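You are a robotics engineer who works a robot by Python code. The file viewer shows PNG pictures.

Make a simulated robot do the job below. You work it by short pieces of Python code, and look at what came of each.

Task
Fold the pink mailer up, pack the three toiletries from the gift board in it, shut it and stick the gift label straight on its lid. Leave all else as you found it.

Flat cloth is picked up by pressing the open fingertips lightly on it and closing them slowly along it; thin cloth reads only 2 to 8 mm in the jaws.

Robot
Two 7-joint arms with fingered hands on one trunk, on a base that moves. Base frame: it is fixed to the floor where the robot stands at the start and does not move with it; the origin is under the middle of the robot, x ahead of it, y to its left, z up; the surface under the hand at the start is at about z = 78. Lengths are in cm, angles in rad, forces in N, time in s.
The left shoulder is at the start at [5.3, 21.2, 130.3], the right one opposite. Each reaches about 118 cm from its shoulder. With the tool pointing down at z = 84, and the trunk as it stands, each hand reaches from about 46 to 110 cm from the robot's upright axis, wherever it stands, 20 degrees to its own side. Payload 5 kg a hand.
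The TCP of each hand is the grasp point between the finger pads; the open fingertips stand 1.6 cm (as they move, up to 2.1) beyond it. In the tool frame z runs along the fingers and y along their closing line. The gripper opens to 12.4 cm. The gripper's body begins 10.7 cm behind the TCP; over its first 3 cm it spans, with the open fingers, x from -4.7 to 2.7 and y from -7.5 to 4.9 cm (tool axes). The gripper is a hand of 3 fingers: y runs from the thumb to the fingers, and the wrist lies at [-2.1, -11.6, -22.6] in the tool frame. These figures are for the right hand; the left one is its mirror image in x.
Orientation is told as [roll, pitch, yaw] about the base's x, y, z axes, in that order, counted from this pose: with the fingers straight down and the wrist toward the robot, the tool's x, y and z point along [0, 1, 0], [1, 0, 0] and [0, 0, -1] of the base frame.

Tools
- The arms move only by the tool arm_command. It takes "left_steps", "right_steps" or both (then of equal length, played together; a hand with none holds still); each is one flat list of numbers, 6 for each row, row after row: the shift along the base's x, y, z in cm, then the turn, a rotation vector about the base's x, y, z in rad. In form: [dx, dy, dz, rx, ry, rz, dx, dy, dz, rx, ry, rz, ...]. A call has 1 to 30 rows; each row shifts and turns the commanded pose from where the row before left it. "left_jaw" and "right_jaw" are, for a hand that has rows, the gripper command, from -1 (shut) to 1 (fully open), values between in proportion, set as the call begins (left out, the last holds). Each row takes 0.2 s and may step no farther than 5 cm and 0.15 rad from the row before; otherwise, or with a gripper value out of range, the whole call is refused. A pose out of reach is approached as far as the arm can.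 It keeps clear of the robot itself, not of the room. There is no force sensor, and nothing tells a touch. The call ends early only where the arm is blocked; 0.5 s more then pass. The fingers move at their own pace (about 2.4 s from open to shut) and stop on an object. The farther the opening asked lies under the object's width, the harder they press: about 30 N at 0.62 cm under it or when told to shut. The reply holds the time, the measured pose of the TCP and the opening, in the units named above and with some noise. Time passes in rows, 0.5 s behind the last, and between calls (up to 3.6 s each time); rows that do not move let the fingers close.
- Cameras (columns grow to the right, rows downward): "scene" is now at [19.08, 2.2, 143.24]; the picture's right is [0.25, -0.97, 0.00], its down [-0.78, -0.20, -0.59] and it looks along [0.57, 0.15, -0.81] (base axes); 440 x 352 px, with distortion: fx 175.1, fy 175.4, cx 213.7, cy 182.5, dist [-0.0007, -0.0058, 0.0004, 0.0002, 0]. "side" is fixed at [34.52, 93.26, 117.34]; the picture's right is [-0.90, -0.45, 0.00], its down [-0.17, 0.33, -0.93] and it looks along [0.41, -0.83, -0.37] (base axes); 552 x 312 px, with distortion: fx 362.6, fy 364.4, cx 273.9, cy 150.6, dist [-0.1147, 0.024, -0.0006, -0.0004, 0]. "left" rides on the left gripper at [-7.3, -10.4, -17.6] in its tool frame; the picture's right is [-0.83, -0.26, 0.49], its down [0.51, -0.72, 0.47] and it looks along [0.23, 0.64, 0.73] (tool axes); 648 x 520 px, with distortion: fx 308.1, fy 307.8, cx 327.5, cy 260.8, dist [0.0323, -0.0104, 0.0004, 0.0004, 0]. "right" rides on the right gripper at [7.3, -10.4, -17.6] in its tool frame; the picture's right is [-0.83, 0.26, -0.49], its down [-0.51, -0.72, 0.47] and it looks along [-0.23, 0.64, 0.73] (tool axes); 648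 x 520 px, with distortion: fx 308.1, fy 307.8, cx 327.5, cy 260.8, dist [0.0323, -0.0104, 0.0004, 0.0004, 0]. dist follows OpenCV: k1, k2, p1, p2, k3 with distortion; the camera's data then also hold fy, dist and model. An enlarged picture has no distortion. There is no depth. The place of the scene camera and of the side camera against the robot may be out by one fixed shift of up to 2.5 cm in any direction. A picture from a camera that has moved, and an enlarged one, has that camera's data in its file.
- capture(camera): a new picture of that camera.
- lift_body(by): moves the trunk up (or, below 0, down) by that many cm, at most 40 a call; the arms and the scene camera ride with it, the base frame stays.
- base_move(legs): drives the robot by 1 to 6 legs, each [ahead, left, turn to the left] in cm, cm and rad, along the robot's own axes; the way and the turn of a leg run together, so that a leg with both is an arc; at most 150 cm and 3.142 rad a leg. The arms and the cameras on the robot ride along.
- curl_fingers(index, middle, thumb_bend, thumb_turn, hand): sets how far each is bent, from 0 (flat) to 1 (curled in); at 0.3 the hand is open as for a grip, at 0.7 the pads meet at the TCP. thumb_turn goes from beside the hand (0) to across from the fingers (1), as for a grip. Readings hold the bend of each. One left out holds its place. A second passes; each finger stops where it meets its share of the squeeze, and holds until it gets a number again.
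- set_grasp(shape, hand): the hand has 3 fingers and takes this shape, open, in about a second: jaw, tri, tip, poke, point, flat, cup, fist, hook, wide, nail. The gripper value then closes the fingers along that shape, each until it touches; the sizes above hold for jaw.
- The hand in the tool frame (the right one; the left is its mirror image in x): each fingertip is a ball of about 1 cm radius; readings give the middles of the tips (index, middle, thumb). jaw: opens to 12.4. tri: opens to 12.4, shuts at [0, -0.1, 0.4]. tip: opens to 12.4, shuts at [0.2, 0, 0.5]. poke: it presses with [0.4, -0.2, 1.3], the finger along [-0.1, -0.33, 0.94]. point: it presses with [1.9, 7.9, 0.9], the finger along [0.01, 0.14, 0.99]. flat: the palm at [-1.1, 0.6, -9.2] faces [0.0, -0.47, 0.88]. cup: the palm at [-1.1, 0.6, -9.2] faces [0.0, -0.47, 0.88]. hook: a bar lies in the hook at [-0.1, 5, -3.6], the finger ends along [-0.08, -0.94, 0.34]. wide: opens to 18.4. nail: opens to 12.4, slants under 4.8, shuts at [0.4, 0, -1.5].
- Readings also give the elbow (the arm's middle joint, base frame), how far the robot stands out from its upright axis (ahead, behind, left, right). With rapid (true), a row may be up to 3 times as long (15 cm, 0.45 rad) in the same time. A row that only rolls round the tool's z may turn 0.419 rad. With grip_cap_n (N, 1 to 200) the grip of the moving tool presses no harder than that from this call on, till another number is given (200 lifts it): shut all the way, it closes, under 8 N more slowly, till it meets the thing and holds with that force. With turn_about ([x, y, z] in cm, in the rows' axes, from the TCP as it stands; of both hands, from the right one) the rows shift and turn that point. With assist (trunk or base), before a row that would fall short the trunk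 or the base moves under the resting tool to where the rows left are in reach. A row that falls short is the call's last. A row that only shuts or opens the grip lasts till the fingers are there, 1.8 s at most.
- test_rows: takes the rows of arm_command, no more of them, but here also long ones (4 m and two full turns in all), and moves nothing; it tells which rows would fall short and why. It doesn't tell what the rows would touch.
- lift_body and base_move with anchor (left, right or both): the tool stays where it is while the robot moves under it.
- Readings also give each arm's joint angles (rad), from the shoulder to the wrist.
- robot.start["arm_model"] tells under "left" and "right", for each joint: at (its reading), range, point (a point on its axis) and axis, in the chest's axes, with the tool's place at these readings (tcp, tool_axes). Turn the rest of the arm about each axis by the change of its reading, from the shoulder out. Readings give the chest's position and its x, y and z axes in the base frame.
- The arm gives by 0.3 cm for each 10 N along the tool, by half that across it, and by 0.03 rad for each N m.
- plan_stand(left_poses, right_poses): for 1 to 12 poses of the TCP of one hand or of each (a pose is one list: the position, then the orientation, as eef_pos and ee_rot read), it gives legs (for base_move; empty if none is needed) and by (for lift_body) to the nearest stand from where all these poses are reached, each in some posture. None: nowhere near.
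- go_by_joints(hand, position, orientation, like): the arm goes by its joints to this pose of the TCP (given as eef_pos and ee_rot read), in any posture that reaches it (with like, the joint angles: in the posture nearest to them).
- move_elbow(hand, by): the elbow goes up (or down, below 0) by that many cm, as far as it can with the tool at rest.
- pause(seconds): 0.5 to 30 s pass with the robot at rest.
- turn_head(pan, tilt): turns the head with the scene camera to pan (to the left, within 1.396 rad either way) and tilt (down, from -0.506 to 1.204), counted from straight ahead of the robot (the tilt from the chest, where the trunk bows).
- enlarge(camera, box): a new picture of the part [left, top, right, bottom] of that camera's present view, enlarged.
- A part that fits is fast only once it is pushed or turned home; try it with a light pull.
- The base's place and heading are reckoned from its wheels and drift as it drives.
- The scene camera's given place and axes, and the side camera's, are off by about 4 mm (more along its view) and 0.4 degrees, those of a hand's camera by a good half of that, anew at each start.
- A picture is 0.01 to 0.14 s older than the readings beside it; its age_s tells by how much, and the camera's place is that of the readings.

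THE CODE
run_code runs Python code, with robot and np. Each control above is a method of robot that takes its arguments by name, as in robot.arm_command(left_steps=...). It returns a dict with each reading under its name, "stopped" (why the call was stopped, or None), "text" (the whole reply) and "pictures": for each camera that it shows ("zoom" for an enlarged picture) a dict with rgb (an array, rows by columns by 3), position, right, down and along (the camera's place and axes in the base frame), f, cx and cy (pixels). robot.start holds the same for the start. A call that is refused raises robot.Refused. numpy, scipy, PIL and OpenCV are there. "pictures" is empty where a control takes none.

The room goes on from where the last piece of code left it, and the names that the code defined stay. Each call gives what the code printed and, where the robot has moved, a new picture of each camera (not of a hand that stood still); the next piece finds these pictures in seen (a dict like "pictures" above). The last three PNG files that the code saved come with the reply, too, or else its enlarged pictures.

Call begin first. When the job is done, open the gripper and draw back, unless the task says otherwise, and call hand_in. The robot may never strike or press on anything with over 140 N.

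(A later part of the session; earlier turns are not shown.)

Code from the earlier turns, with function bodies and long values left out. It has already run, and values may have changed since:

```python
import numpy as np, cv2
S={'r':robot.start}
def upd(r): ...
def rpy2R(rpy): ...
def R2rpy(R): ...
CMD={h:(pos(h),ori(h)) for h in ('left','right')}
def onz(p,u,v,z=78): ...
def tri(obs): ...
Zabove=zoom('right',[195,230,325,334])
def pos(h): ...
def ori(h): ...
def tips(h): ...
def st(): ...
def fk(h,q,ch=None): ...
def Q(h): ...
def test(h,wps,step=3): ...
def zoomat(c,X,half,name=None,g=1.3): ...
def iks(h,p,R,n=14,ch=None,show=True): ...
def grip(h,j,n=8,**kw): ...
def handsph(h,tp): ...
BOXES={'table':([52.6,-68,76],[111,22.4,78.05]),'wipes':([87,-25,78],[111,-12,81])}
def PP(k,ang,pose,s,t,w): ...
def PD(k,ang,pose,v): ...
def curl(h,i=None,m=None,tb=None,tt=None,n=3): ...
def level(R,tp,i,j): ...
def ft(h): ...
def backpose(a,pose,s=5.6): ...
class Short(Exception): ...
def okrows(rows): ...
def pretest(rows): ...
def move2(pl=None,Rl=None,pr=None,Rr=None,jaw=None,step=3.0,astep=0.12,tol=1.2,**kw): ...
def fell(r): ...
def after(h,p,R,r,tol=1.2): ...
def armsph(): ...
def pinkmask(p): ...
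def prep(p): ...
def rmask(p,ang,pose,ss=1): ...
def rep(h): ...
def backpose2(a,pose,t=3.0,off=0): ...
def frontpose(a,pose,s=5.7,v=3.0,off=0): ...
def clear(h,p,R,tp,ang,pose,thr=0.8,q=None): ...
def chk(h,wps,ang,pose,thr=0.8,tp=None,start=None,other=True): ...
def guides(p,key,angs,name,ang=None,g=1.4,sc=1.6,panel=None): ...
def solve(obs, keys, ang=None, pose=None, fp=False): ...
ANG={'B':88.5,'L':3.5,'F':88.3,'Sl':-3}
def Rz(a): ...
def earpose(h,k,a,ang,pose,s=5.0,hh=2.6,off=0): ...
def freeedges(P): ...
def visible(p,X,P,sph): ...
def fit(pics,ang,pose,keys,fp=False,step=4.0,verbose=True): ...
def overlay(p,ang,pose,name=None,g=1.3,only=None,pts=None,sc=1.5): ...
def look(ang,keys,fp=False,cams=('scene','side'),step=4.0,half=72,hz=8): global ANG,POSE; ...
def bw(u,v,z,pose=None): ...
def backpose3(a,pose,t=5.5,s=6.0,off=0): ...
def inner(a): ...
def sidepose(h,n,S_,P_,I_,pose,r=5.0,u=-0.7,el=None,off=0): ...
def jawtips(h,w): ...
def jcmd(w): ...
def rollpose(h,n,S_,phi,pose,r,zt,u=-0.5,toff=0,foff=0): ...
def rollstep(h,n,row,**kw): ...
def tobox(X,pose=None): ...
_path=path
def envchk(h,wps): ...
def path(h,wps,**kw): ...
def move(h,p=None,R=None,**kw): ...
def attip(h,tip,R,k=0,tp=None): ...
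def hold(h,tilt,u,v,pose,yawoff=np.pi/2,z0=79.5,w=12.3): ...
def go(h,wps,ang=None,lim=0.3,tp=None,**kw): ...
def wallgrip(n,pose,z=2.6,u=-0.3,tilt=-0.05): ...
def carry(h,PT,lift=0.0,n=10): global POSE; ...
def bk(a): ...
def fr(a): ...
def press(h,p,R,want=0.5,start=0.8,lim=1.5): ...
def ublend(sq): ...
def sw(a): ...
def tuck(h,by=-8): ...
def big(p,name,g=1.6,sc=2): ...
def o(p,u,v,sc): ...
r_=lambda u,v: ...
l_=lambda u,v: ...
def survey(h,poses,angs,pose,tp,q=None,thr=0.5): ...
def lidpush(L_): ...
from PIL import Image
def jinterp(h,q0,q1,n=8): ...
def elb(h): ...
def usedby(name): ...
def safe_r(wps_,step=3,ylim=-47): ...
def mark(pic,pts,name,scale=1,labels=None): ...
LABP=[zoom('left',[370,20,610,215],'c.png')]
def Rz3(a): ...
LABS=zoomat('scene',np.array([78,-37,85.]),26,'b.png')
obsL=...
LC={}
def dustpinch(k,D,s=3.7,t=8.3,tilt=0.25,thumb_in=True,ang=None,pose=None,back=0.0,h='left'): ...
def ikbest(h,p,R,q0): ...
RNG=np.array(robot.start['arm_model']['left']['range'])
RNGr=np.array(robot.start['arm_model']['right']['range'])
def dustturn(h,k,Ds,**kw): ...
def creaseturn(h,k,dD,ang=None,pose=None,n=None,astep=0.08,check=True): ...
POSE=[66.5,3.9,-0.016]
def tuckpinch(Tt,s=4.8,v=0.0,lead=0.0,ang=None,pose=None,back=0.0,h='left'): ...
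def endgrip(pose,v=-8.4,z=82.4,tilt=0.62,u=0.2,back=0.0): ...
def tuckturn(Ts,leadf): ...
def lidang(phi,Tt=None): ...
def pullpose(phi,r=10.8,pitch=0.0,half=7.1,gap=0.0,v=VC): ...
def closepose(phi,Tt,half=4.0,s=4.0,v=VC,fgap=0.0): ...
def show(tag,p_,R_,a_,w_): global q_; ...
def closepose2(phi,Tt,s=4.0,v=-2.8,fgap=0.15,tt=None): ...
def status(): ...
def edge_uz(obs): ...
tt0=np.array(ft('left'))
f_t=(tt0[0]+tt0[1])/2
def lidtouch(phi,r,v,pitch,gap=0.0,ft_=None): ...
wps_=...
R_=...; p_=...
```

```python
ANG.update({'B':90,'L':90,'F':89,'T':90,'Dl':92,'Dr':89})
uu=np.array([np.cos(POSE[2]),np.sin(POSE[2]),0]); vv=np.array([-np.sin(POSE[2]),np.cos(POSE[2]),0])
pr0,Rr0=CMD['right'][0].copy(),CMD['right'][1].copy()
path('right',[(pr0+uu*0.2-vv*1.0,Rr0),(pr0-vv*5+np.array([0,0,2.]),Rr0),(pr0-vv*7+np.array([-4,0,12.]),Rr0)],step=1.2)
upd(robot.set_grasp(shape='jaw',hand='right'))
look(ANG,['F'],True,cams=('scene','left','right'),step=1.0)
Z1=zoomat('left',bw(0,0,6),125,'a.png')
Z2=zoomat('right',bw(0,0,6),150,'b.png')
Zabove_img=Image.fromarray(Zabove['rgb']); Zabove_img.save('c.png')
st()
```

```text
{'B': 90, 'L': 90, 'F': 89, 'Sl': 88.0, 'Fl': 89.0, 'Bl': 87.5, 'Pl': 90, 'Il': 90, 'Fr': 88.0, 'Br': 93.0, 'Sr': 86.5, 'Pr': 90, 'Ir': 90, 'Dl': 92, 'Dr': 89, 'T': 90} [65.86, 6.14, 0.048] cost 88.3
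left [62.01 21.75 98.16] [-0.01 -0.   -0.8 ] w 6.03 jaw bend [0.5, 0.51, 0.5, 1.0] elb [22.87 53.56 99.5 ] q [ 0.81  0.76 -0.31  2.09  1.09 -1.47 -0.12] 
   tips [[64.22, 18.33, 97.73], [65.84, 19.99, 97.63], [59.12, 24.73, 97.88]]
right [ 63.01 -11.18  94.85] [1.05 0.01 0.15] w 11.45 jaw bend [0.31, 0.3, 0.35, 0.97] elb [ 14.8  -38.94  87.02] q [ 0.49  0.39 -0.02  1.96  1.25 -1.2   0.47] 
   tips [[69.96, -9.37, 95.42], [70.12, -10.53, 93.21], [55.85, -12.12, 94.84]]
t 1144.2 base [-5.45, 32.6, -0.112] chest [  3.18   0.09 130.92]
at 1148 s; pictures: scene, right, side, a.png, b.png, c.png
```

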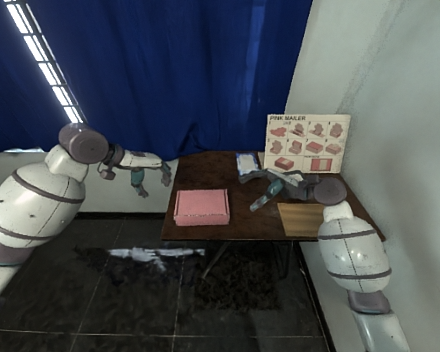

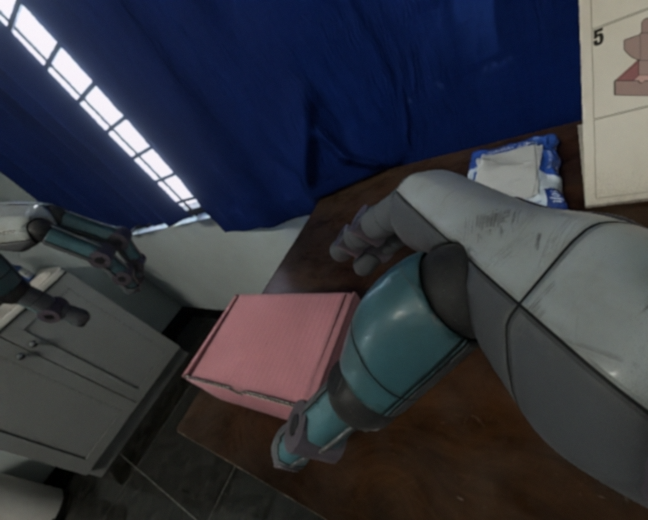

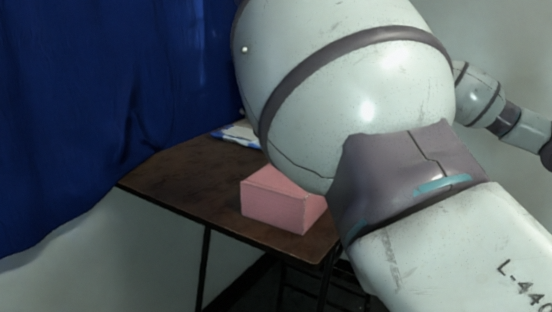

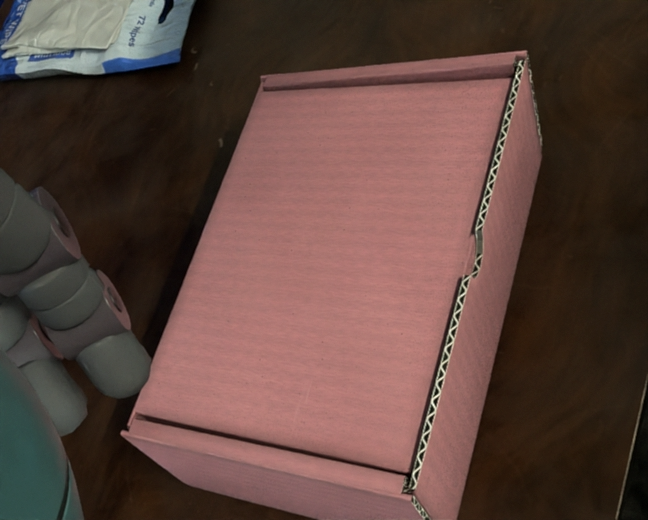

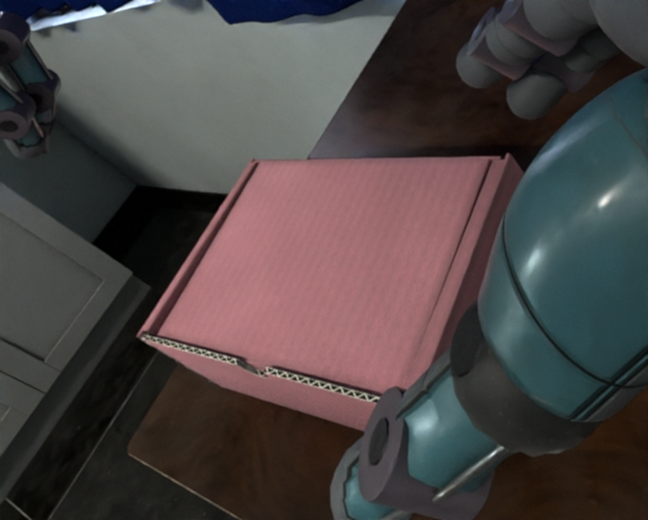

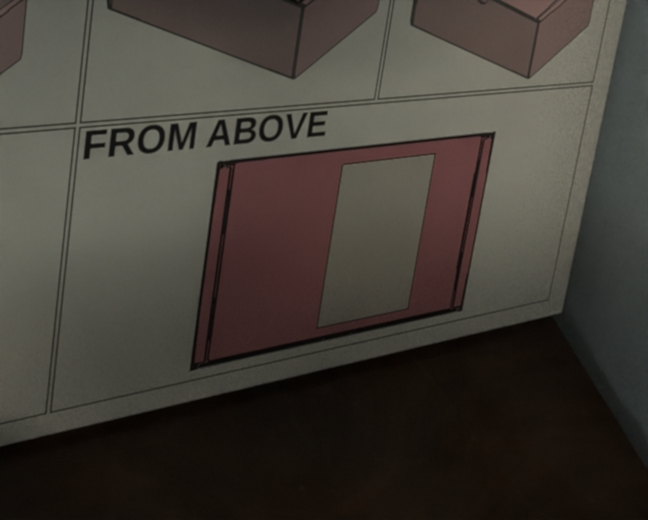

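```python
import cv2
Hh=cv2.getPerspectiveTransform(np.float32([[219,162],[495,132],[462,310],[191,369]]),np.float32([[10.95,6.77],[-10.95,6.77],[-10.95,-6.77],[10.95,-6.77]]))
print('label (v,u):',np.round(cv2.perspectiveTransform(np.float32([[[342,165],[435,153.5],[408,308],[318,328]]]),Hh)[0],2))
# peel bar and dispenser
for nm,ob in {'barL_top_far':[(LABP[0],253,330),(LABS,186,236),(LABP[1],402,257)],'barL_top_near':[(LABP[0],270,338),(LABS,192,246),(LABP[1],420,272)],'barR_near':[(LABP[0],546,111),(LABS,362,216)],
              'dispNLb':[(LABP[0],262,486),(LABS,130,324),(LABP[1],572,467)]}.items():
    r_3=tri(ob); X_=r_3[0]
    e1=(LC['FL']+LC['FR']-LC['NL']-LC['NR']); e1[2]=0; e1/=np.linalg.norm(e1); nm_=(LC['NL']+LC['NR'])/2
    print(nm,r_3,'along label from near edge',round((X_-nm_)@e1,2))
# right-hand palm-up poses
def palmup(c,yaw,pitch):
    d=np.array([np.cos(yaw)*np.cos(pitch),np.sin(yaw)*np.cos(pitch),-np.sin(pitch)])
    up=np.array([np.cos(yaw)*np.sin(pitch),np.sin(yaw)*np.sin(pitch),np.cos(pitch)])
    y=-up; R=np.column_stack([np.cross(y,d),y,d])
    return np.array(c)-d*0.42,R
cpk=nm_+e1*1.2; print(np.round(cpk,2))
for tag,(p_,R_) in {'pick':palmup(cpk,0.203,0.05),'place':palmup(bw(-4.6,-2,10.2),POSE[2],0.27)}.items():
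    print(tag,np.round(p_,1),np.round(R2rpy(R_),2)); iks('right',p_,R_)
```

```text
label (v,u): [[ 1.85  5.65]
 [-5.79  5.68]
 [-5.79 -5.68]
 [ 1.71 -5.77]]
barL_top_far (array([ 73.22, -33.21,  85.63]), [0.06, 0.09, 0.05]) along label from near edge 2.93
barL_top_near (array([ 73.27, -33.74,  84.81]), [0.06, 0.04, 0.02]) along label from near edge 2.87
barR_near (array([ 74.76, -43.1 ,  85.53]), [0.08, 0.08]) along label from near edge 2.45
dispNLb (array([ 73.36, -32.41,  78.  ]), [0.19, 0.03, 0.21]) along label from near edge 3.22
[ 72.57 -38.63  85.31]
pick [ 72.2 -38.7  85.3] [ 0.    1.52 -2.94]
0 [ 0.51 -0.09  0.53  1.92  0.43 -1.33  2.41] elb [ 15. -19.  83.] wr [ 50. -41.  98.] margin 0.31
1 [ 0.65 -0.28  0.75  1.92  0.31 -1.43  2.17] elb [ 21. -10.  86.] wr [ 50. -41.  98.] margin 0.12
2 [ 0.57 -0.19  0.64  1.92  0.37 -1.38  2.29] elb [ 18. -14.  85.] wr [ 50. -41.  98.] margin 0.21
3 [ 0.93  1.23 -1.1   1.91  0.31 -0.55 -2.1 ] elb [ 17. -65. 115.] wr [ 50. -41.  98.] margin 0.60
5 [ 0.34  0.35  0.18  1.92  0.58 -1.09  2.88] elb [  8. -38.  85.] wr [ 50. -41.  98.] margin 0.12
6 [ 0.33  0.4   0.14  1.92  0.59 -1.05  2.94] elb [  8. -40.  86.] wr [ 50. -41.  98.] margin 0.07
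place [61.   3.9 88.5] [ 0.    1.3  -3.09]
1 [ 0.34 -0.19 -0.51  2.11 -0.43 -1.55 -2.86] elb [  7. -10.  84.] wr [ 42.   5. 106.] margin 0.14
2 [ 0.94  0.38 -1.14  2.11  0.09 -1.7  -1.99] elb [ 31. -36.  93.] wr [ 42.   5. 106.] margin 0.30
4 [ 0.45 -0.02 -0.63  2.11  2.83  1.63  0.49] elb [ 12. -18.  83.] wr [ 42.   5. 106.] margin 0.04
5 [ 0.25 -0.37 -0.4   2.11  2.63  1.45  0.09] elb [ 3. -2. 86.] wr [ 42.   5. 106.] margin 0.03
6 [ 0.35 -0.17 -0.52  2.11  2.73  1.56  0.3 ] elb [  7. -11.  83.] wr [ 42.   5. 106.] margin 0.14
7 [ 0.95  0.39 -1.15  2.11  0.1  -1.7  -1.98] elb [ 32. -36.  93.] wr [ 42.   5. 106.] margin 0.30
at 1148 s; pictures: none, as the robot has not moved
```

```python
PKc=nm_+e1*1.1; PKc[2]=85.3
for tag,(p_,R_) in {'pick':palmup(PKc,0.203,0.05),'place':palmup(bw(-4.6,-2,10.2),POSE[2],0.27)}.items():
    print(tag,np.round(p_,1)); iks('left',p_,R_)
print(RNG)
```

```text
pick [ 72.1 -38.7  85.3]
place [61.   3.9 88.5]
0 [ 1.28  0.59 -1.49  2.17  0.3  -1.63 -1.6 ] elb [ 38.  45. 105.] wr [ 42.   1. 106.] margin 0.34
1 [ 1.11  0.56 -1.31  2.18  0.22 -1.67 -1.74] elb [ 34.  44. 100.] wr [ 42.   1. 106.] margin 0.34
2 [ 0.24 -0.37 -0.29  2.17  2.65  1.45  0.05] elb [ 3.  3. 86.] wr [ 42.   1. 106.] margin 0.03
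3 [ 0.97  0.52 -1.16  2.17  0.15 -1.7  -1.88] elb [31. 42. 96.] wr [ 42.   1. 106.] margin 0.31
4 [ 1.15  0.57 -1.36  2.17  0.24 -1.66 -1.7 ] elb [ 35.  44. 101.] wr [ 42.   1. 106.] margin 0.34
6 [ 1.41  0.59 -1.64  2.17  0.36 -1.59 -1.48] elb [ 41.  45. 109.] wr [ 42.   1. 106.] margin 0.34
[[-1.15  2.97]
 [-0.4   2.57]
 [-2.57  2.57]
 [ 0.03  2.51]
 [-2.86  2.86]
 [-2.01  2.01]
 [-3.    3.  ]]
at 1148 s; pictures: none, as the robot has not moved
```

```python
def jpath(h,q0_,q1_,n=12):
    out=[]
    for a_ in np.linspace(0,1,n+1)[1:]:
        f_=fk(h,q0_+(q1_-q0_)*a_); out.append((f_[0],f_[1],f_[2][3],f_[2][5]))
    return out
from scipy.optimize import least_squares as lsq
from scipy.spatial.transform import Rotation as SR
def ikelb(h,p,R,q0_,ey):
    rg=RNG if h=='left' else RNGr
    def rs(q):
        f_=fk(h,q); return np.r_[f_[0]-p,30*SR.from_matrix(f_[1]@R.T).as_rotvec(),0.1*(f_[2][3][1]-ey)]
    r_4=lsq(rs,np.clip(q0_,rg[:,0]+0.03,rg[:,1]-0.03),bounds=(rg[:,0]+0.02,rg[:,1]-0.02)); return r_4.x,np.linalg.norm(r_4.fun[:6])
ppre,Rpre=palmup(PKc-e1*9+np.array([0,2,9.]),0.15,0.1)
qpre,e_=ikelb('right',ppre,Rpre,np.array([0.5,0.1,0.35,2.1,0.5,-1.25,2.6]),-28); print(np.round(qpre,2),e_)
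JP=jpath('right',Q('right'),qpre,10)
for p_,R_,eb,wr in JP: print(np.round(p_,1),np.round(R_[:,2],2),'elb',np.round(eb,0),'wr',np.round(wr,0))
SKIP=set()
envchk('right',[(w[0],w[1]) for w in JP]); print('env ok')
print(test('right',[(w[0],w[1]) for w in JP]))
```

```text
[ 0.34  0.12  0.41  2.24  0.48 -1.49  2.79] 3.8686133195249045e-13
[ 63.7 -12.3  95.5] [-0.08  0.91 -0.42] elb [ 14. -38.  86.] wr [ 54. -34. 105.]
[ 64.5 -13.7  96.1] [-0.    0.94 -0.34] elb [ 13. -37.  86.] wr [ 53. -34. 105.]
[ 65.3 -15.6  96.6] [ 0.11  0.96 -0.26] elb [ 13. -36.  85.] wr [ 52. -35. 106.]
[ 66.  -17.8  96.8] [ 0.24  0.95 -0.19] elb [ 12. -35.  85.] wr [ 51. -36. 106.]
[ 66.6 -20.5  96.9] [ 0.39  0.91 -0.14] elb [ 11. -34.  84.] wr [ 49. -36. 107.]
[ 66.9 -23.5  96.8] [ 0.55  0.83 -0.09] elb [ 10. -33.  84.] wr [ 48. -37. 107.]
[ 66.8 -27.   96.5] [ 0.7   0.71 -0.07] elb [ 10. -31.  84.] wr [ 47. -38. 107.]
[ 66.2 -30.7  95.9] [ 0.83  0.55 -0.06] elb [  9. -30.  83.] wr [ 45. -38. 108.]
[ 65.1 -34.6  95.2] [ 0.93  0.36 -0.07] elb [  8. -29.  83.] wr [ 43. -39. 108.]
[ 63.2 -38.5  94.3] [ 0.98  0.15 -0.1 ] elb [  7. -28.  83.] wr [ 42. -40. 108.]
env ok
10 every row is in reach
right fingertips at the last pose, as now bent (base frame): [[52.6, -13.5, 87.4], [52.6, -11.0, 87.4], [53.8, -12.7, 101.7]]
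every row is in reach
right fingertips at the last pose, as now bent (base frame): [[52.6, -13.5, 87.4], [52.6, -11.0, 87.4], [53.8, -12.7, 101.7]]
at 1150 s; pictures: scene, side
```

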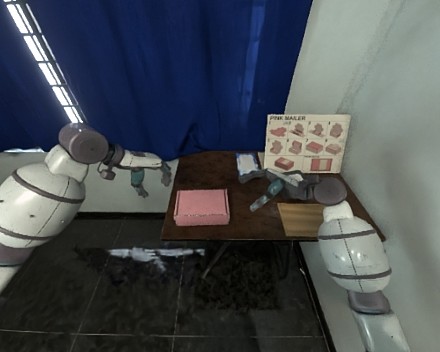

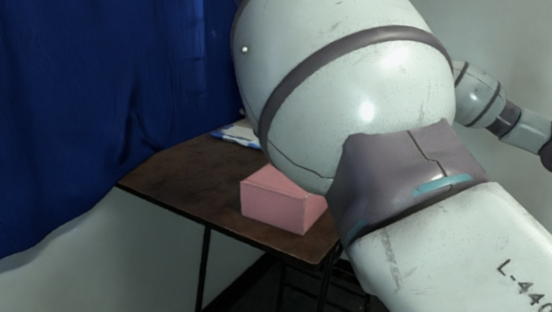

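```python
BOXES['board']=([54,-52.3,78],[70,-27.7,79.05])
grip('right',jcmd(2.4),6)
path('right',[(w[0],w[1]) for w in JP],step=2.5,astep=0.12); rep('right'); st()
hs=handsph('right',jawtips('right',2.4)); print(hs)
Z1=zoomat('right',np.array([77,-37.7,85.3]),130,'a.png')
Z2=zoomat('scene',np.array([76,-37.7,85.3]),30,'b.png')
```

```text
err right [-0.39  0.13  0.39]
  e [-0.39  0.13  0.39] rot [0.01, -0.005, 0.004] tipz [92.43 92.63 97.05] [[0.86, 2.25, 0.52], [-1.51, 2.09, 0.4], [-0.04, -2.35, 0.21]] chest 130.93
left [62.02 21.77 98.15] [-0.  -0.  -0.8] w 6.03 jaw bend [0.5, 0.51, 0.5, 1.0] elb [22.87 53.56 99.5 ] q [ 0.81  0.76 -0.31  2.09  1.09 -1.47 -0.12] 
   tips [[64.23, 18.36, 97.72], [65.85, 20.02, 97.62], [59.13, 24.75, 97.87]]
right [ 62.86 -38.4   94.73] [-0.1   1.48 -3.09] w 2.63 jaw bend [0.62, 0.63, 0.62, 1.0] elb [  6.48 -29.43  83.19] q [ 0.32  0.14  0.4   2.25  0.51 -1.48  2.82] 
   tips [[63.29, -39.18, 92.43], [62.82, -36.85, 92.63], [63.28, -38.31, 97.05]]
t 1161.3 base [-5.45, 32.61, -0.112] chest [  3.18   0.12 130.93]
(['wrist', 'flange', 'palm', 'palm', 'palm', 'palm', 'palm', 'cam', 'cam', 'idx_prox', 'idx_prox', 'idx_prox', 'idx_prox', 'idx_prox', 'idx_dist', 'idx_dist', 'idx_dist', 'idx_dist', 'idx_tip', 'mid_prox', 'mid_prox', 'mid_prox', 'mid_prox', 'mid_prox', 'mid_dist', 'mid_dist', 'mid_dist', 'mid_dist', 'mid_tip', 'thb_prox', 'thb_prox', 'thb_prox', 'thb_prox', 'thb_prox', 'thb_dist', 'thb_dist', 'thb_dist', 'thb_dist', 'thb_tip'], array([[ -2.1 , -11.6 , -22.6 ],
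       [ -2.1 ,  -7.5 , -19.  ],
       [ -0.8 ,  -5.  , -15.5 ],
       [  0.4 ,  -1.  , -12.8 ],
       [ -1.4 ,  -1.  , -13.  ],
       [  0.8 ,   2.  , -10.8 ],
       [ -1.7 ,   2.  , -11.  ],
       [  7.3 , -10.6 , -18.2 ],
       [  4.  ,  -9.5 , -18.5 ],
       [  1.1 ,   3.7 ,  -9.7 ],
       [  1.06,   3.85,  -8.16],
       [  1.03,   4.  ,  -6.62],
       [  0.99,   4.15,  -5.07],
       [  0.96,   4.3 ,  -3.53],
       [  0.94,   3.88,  -2.73],
       [  0.91,   3.46,  -1.94],
       [  0.89,   3.04,  -1.14],
       [  0.87,   2.62,  -0.35],
       [  0.85,   2.2 ,   0.45],
       [ -1.55,   3.7 , -10.5 ],
       [ -1.55,   4.21,  -9.14],
       [ -1.55,   4.73,  -7.79],
       [ -1.55,   5.24,  -6.43],
       [ -1.55,   5.76,  -5.08],
       [ -1.55,   5.05,  -3.97],
       [ -1.55,   4.34,  -2.85],
       [ -1.55,   3.62,  -1.74],
       [ -1.55,   2.91,  -0.63],
       [ -1.55,   2.2 ,   0.48],
       [  0.6 ,  -4.  , -11.7 ],
       [  0.53,  -3.92, -10.2 ],
       [  0.45,  -3.83,  -8.71],
       [  0.38,  -3.75,  -7.21],
       [  0.31,  -3.67,  -5.72],
       [  0.25,  -3.37,  -4.51],
       [  0.19,  -3.08,  -3.31],
       [  0.12,  -2.79,  -2.11],
       [  0.06,  -2.49,  -0.9 ],
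       [  0.  ,  -2.2 ,   0.3 ]]), array([5.3 , 3.4 , 3.  , 2.4 , 2.4 , 2.  , 2.  , 2.4 , 1.5 , 1.3 , 1.27, 1.25, 1.23, 1.2 , 1.16, 1.12, 1.08, 1.04, 1.  , 1.3 , 1.29, 1.27, 1.26,
       1.25, 1.2 , 1.15, 1.1 , 1.05, 1.  , 2.1 , 2.05, 2.  , 1.95, 1.9 , 1.72, 1.54, 1.36, 1.18, 1.  ]))
at 1161 s; pictures: scene, right, side, a.png, b.png
```

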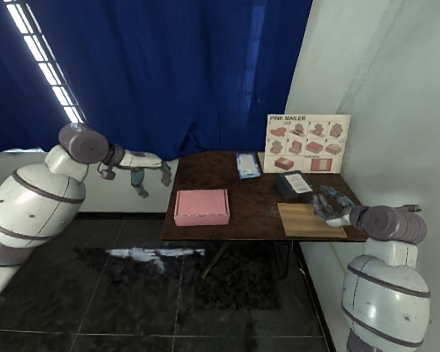

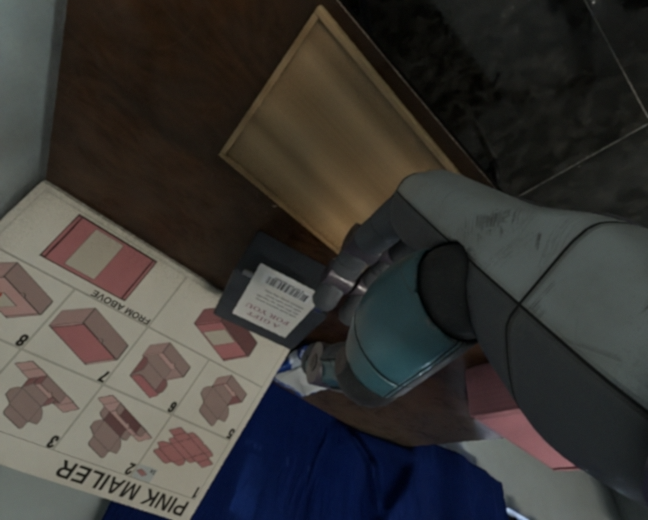

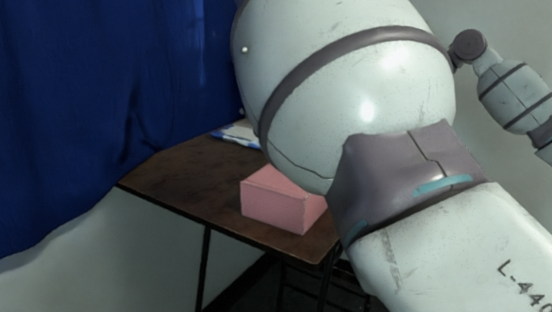

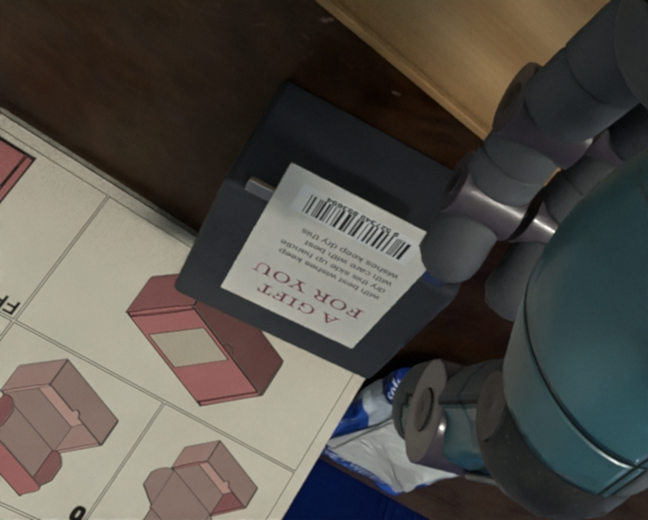

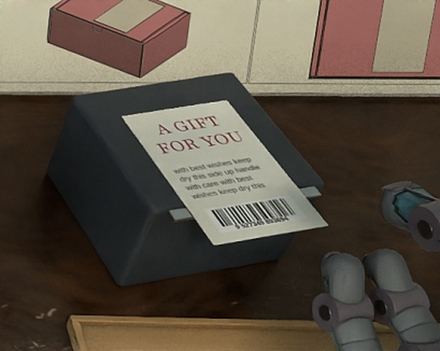

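```python
for k_,(u_,v_) in {'FR':(221,287),'FL':(351,349),'NR':(291,163)}.items():
    print(k_,np.round(onz(Z1,u_,v_,85.3),2),np.round(LC[k_],2), np.round(tri(obsL[k_]+[(Z1,u_,v_)])[0],2))
grip('right',jcmd(1.9),3)
def fine(h,p,R,n=2,step=0.6,**kw):
    """go to p and take out the arm's steady offset"""
    move(h,p,R,step=step,**kw)
    for _ in range(n):
        e=pos(h)-p
        if np.linalg.norm(e)<0.12: break
        move(h,CMD[h][0]-e,R,step=step)
    print('off',np.round(pos(h)-p,2))
ppk,Rpk=palmup(PKc,0.203,0.19)
tp19=jawtips('right',1.9)
p_=ppk-e1*4.2
q_,e_=ikelb('right',ppk,Rpk,Q('right'),-28); print(np.round(q_,2),e_)
nmS,Cs,rs_=handsph('right',tp19); W_=ppk+Cs@Rpk.T; print('lowest',np.round((W_[:,2]-rs_).min(),2),nmS[np.argmin(W_[:,2]-rs_)],np.round(W_[np.argmin(W_[:,2]-rs_)],1))
SKIP={'board'}
path('right',[(p_+np.array([-1,0,4.]),Rpk),(p_+np.array([0,0,0.8]),Rpk)],step=1.5)
fine('right',p_+np.array([0,0,0.1]),Rpk); rep('right'); st()
Z1=zoomat('right',PKc,130,'a.png')
Z2=zoomat('scene',PKc,24,'b.png')
```

```text
FR [ 83.77 -39.92  85.3 ] [ 83.39 -40.28  85.23] [ 83.25 -40.1   85.42]
FL [ 82.18 -32.48  85.3 ] [ 81.96 -32.83  85.25] [ 81.66 -32.71  85.53]
NR [ 72.54 -42.4   85.3 ] [ 72.21 -42.59  85.33] [ 72.17 -42.49  85.44]
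[ 0.47  0.12  0.34  1.92  0.43 -1.4   2.69] 2.2180678649773653e-14
lowest 79.58 mid_prox [ 65.9 -38.4  80.8]
err right [-0.36  0.24  0.08]
err right [-0.26  0.07  0.34]
off [ 0.13 -0.03 -0.14]
  e [-0.13  0.05  0.2 ] rot [0.003, -0.006, 0.0] tipz [83.41 83.53 87.21] [[0.76, 1.86, 0.53], [-1.51, 1.77, 0.39], [0.0, -1.97, 0.37]] chest 130.91
left [62.02 21.74 98.16] [-0.01 -0.   -0.8 ] w 6.03 jaw bend [0.5, 0.51, 0.5, 1.0] elb [22.87 53.56 99.5 ] q [ 0.81  0.76 -0.31  2.09  1.09 -1.47 -0.12] 
   tips [[64.23, 18.32, 97.73], [65.85, 19.98, 97.63], [59.14, 24.72, 97.87]]
right [ 68.08 -39.61  85.34] [-0.01  1.39 -2.95] w 1.8 jaw bend [0.64, 0.64, 0.65, 1.0] elb [  8.95 -30.3   83.34] q [ 0.37  0.17  0.34  2.    0.49 -1.38  2.73] 
   tips [[68.41, -40.31, 83.41], [67.84, -38.11, 83.53], [68.79, -39.47, 87.21]]
t 1166.6 base [-5.45, 32.6, -0.112] chest [  3.19   0.09 130.91]
at 1167 s; pictures: scene, right, side, a.png, b.png
```

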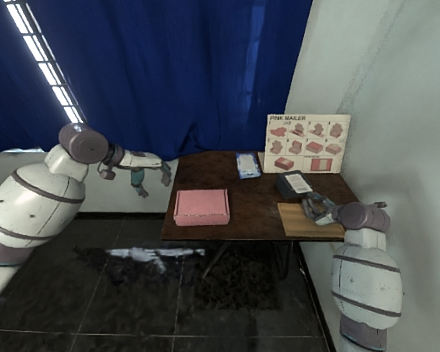

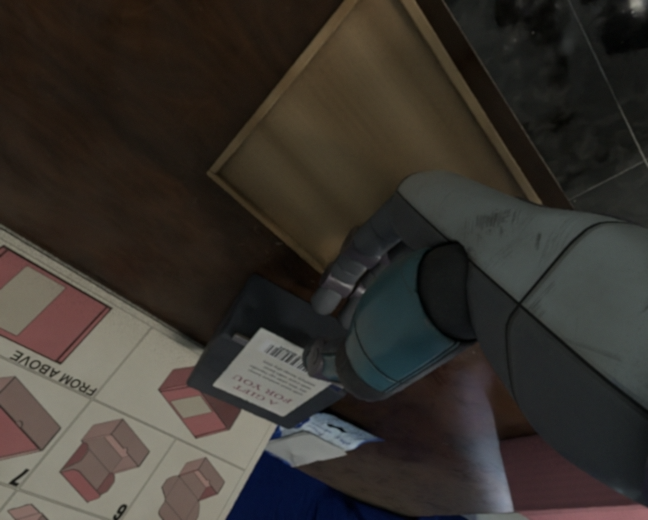

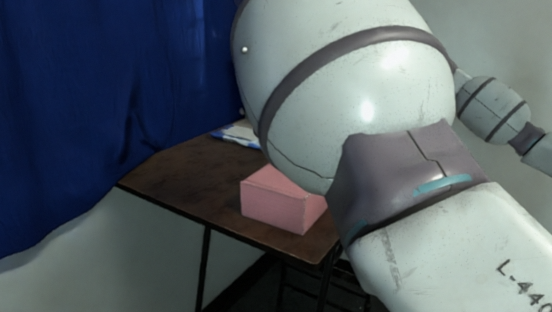

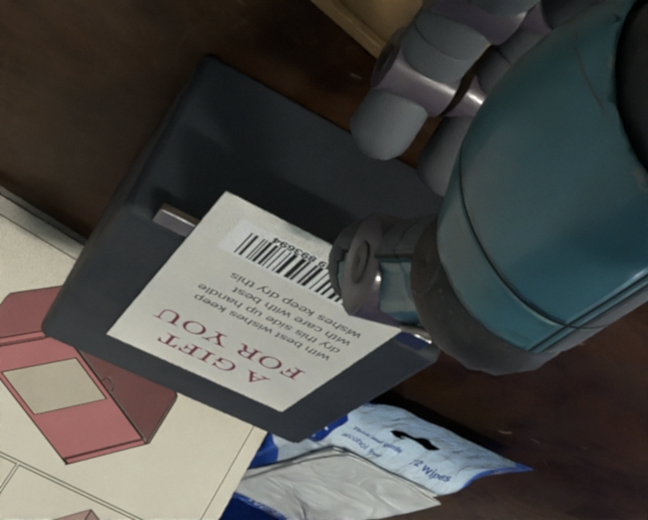

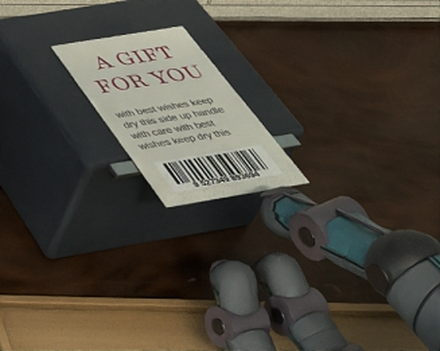

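```python
BOXES.pop('label',None)
SKIP={'board','disp'}
tgt=ppk-e1*0.1
_path('right',[(CMD['right'][0]+e1*2.0,Rpk)],step=0.7)
_path('right',[(CMD['right'][0]+(tgt-pos('right')),Rpk)],step=0.5)
rep('right'); print(np.round(pos('right')-tgt,2)); tw=np.array(tips('right')); print(np.round(tw,2), np.round((tw-nm_)@e1,2))
Z1=zoomat('right',PKc,110,'a.png')
Z2=zoomat('scene',PKc,24,'b.png')
Z3=zoomat('left',PKc,45,'c.png')
```

```text
err right [-0.24  0.01  0.36]
  e [-0.24  0.01  0.36] rot [0.003, -0.004, -0.002] tipz [83.63 83.75 87.43] [[0.76, 1.86, 0.53], [-1.51, 1.77, 0.39], [0.0, -1.97, 0.37]] chest 130.88
[-0.07  0.15  0.18]
[[ 72.22 -39.31  83.63]
 [ 71.65 -37.11  83.75]
 [ 72.61 -38.46  87.43]] [0.72 0.6  1.27]
at 1169 s; pictures: scene, right, side, a.png, b.png, c.png
```

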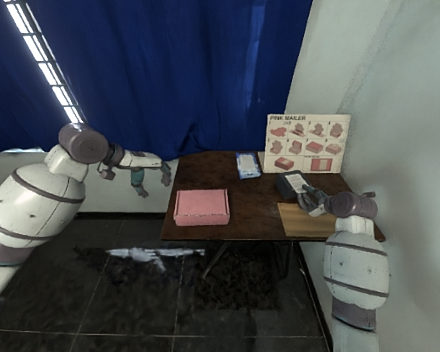

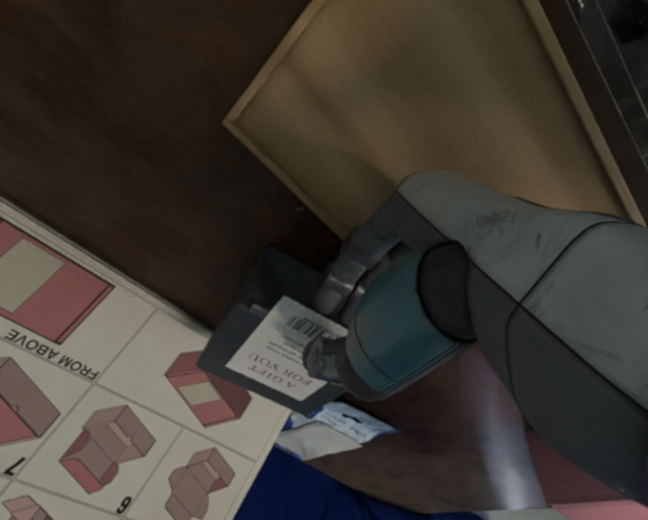

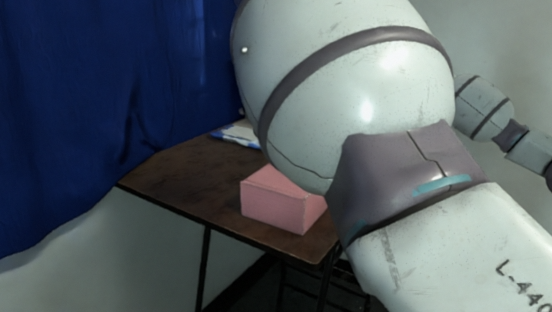

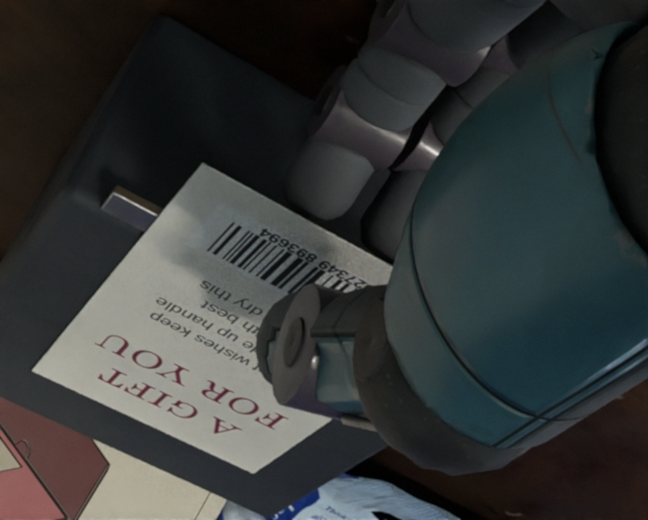

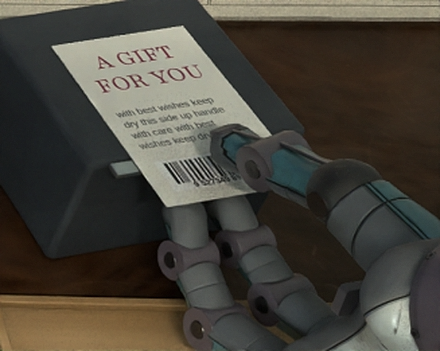

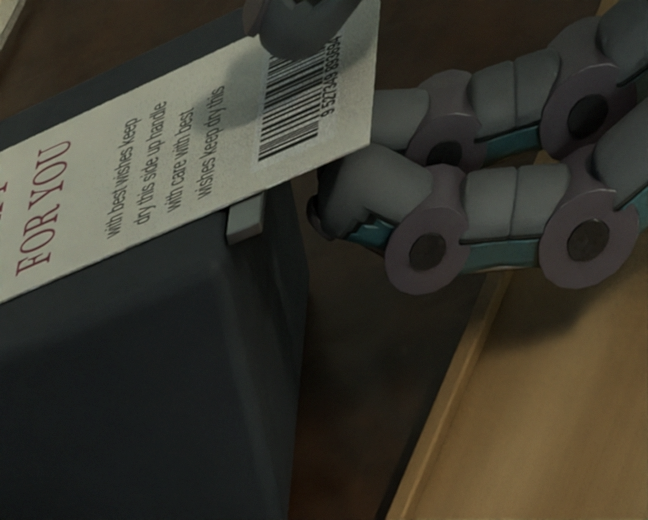

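```python
_path('right',[(CMD['right'][0]+e1*0.3+np.array([0,0,-0.3]),Rpk)],step=0.3)
grip('right',-1,7,grip_cap_n=14); rep('right'); print(S['r']['right_gripper_width'])
tw=np.array(tips('right')); print(np.round(tw,2), np.round((tw-nm_)@e1,2))
Z1=zoomat('right',PKc,110,'a.png')
Z2=zoomat('scene',PKc+e1*3,24,'b.png')
Z3=zoomat('left',PKc+e1*3,55,'c.png')
```

```text
e [-0.1  -0.01  0.41] rot [0.003, -0.007, -0.005] tipz [84.9  84.64 86.33] [[0.84, 0.34, 0.39], [-1.52, 0.63, 0.32], [-0.02, -1.09, 0.27]] chest 130.88
0.02
[[ 72.81 -39.33  84.9 ]
 [ 72.23 -37.04  84.64]
 [ 72.78 -38.46  86.33]] [1.3  1.19 1.45]
at 1172 s; pictures: scene, right, side, a.png, b.png, c.png
```

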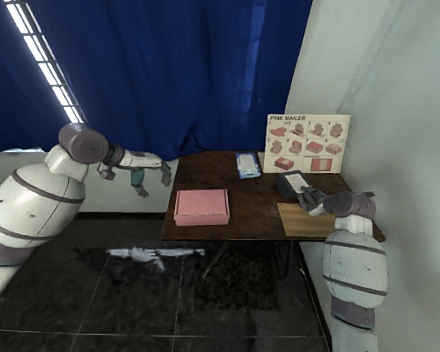

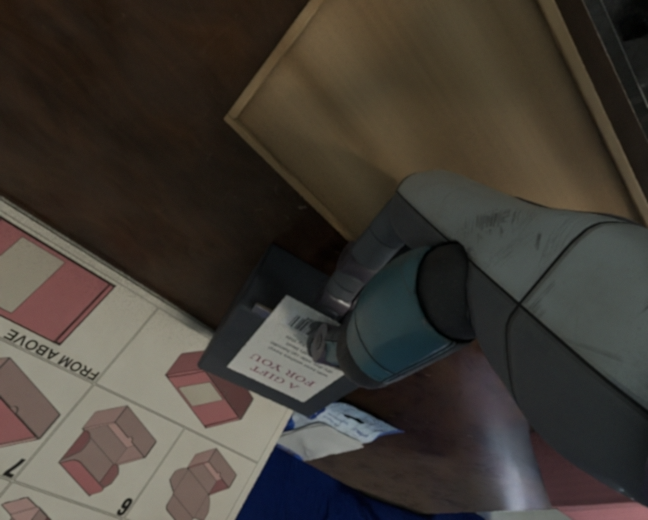

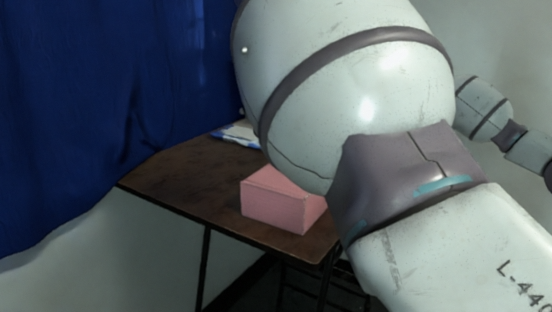

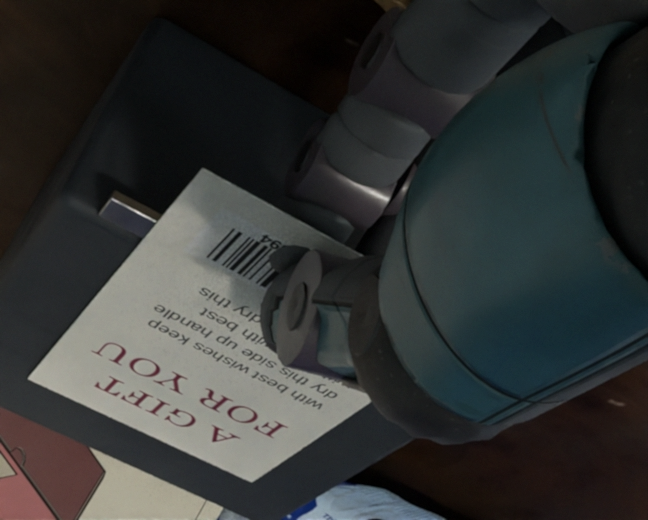

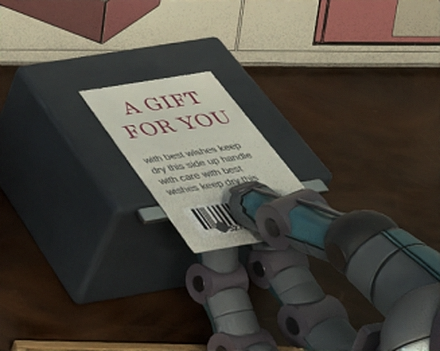

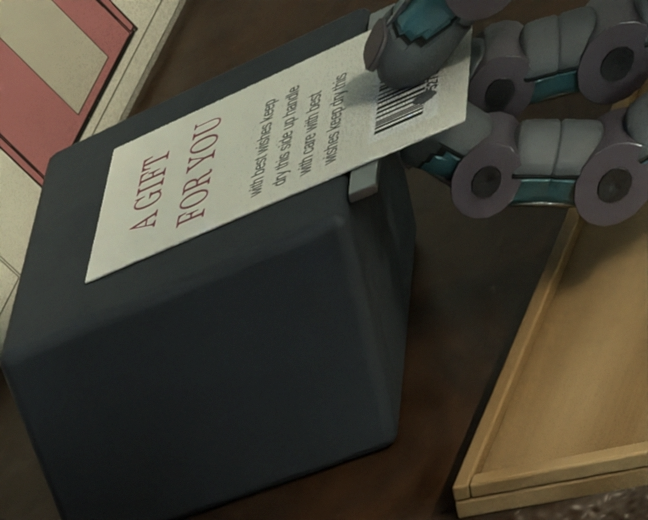

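```python
pL0=CMD['right'][0].copy()
_path('right',[(pL0-e1*0.6+np.array([0,0,0.5]),Rpk),(pL0-e1*1.5+np.array([0,0,1.0]),Rpk)],step=0.25); rep('right')
Z1=zoomat('right',PKc+e1*2,120,'a.png')
Z2=zoomat('scene',PKc+e1*3,24,'b.png')
Z3=zoomat('left',PKc+e1*3,55,'c.png')
```

```text
e [-0.19  0.14  0.17] rot [0.003, -0.004, 0.0] tipz [85.5  85.35 87.09] [[0.77, 0.51, 0.38], [-1.57, 0.68, 0.31], [-0.02, -1.09, 0.27]] chest 130.88
at 1174 s; pictures: scene, right, side, a.png, b.png, c.png
```

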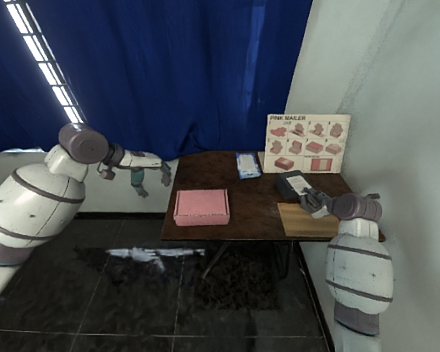

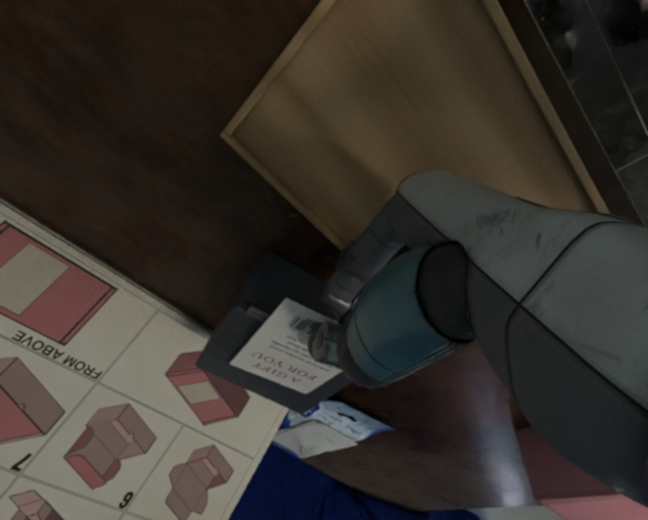

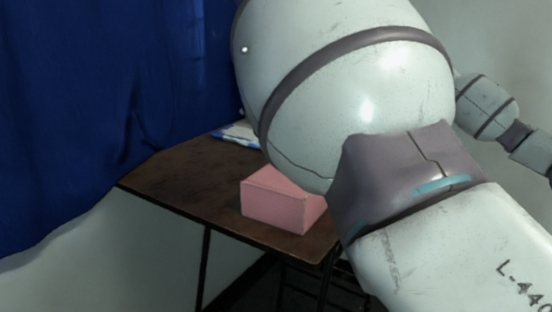

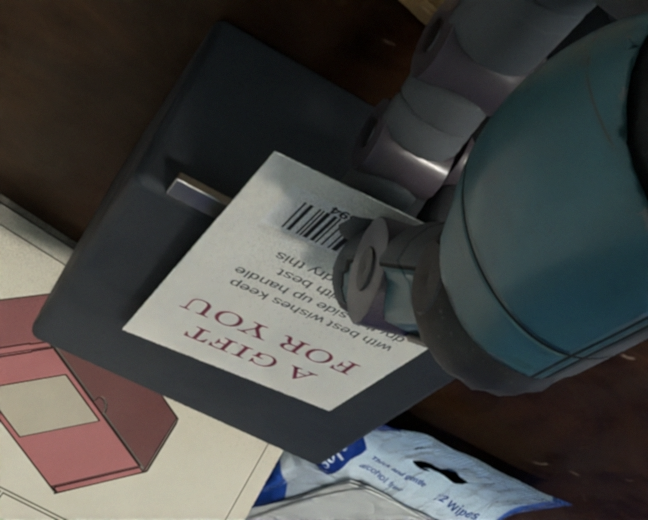

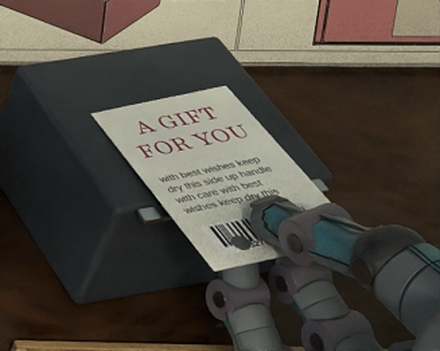

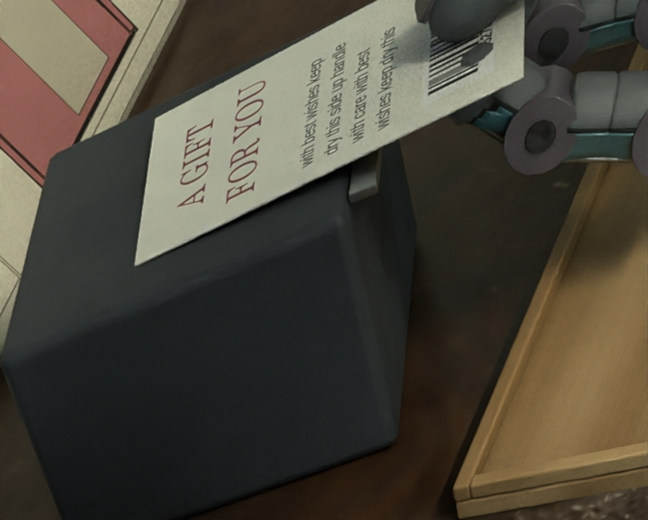

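```python
grip('right',-1,3,grip_cap_n=8); rep('right')
_path('right',[(pL0-e1*3+np.array([0,0,2.5]),Rpk),(pL0-e1*5+np.array([0,0,6.0]),Rpk)],step=0.5); rep('right')
def labelviews(X,zr=130,zs=26,zl=60):
    return zoomat('right',X,zr,'a.png'),zoomat('scene',X,zs,'b.png'),zoomat('left',X,zl,'c.png')
V=labelviews(pos('right')+ori('right')[:,2]*4)
```

```text
e [-0.17  0.15  0.17] rot [0.003, -0.004, 0.002] tipz [85.5  85.35 87.09] [[0.77, 0.51, 0.38], [-1.57, 0.68, 0.31], [-0.02, -1.09, 0.27]] chest 130.88
  e [-0.33 -0.03  0.11] rot [0.003, -0.004, 0.0] tipz [90.47 90.29 91.96] [[0.9, 0.47, 0.39], [-1.57, 0.68, 0.31], [0.06, -1.06, 0.47]] chest 130.85
at 1178 s; pictures: scene, right, side, a.png, b.png, c.png
```

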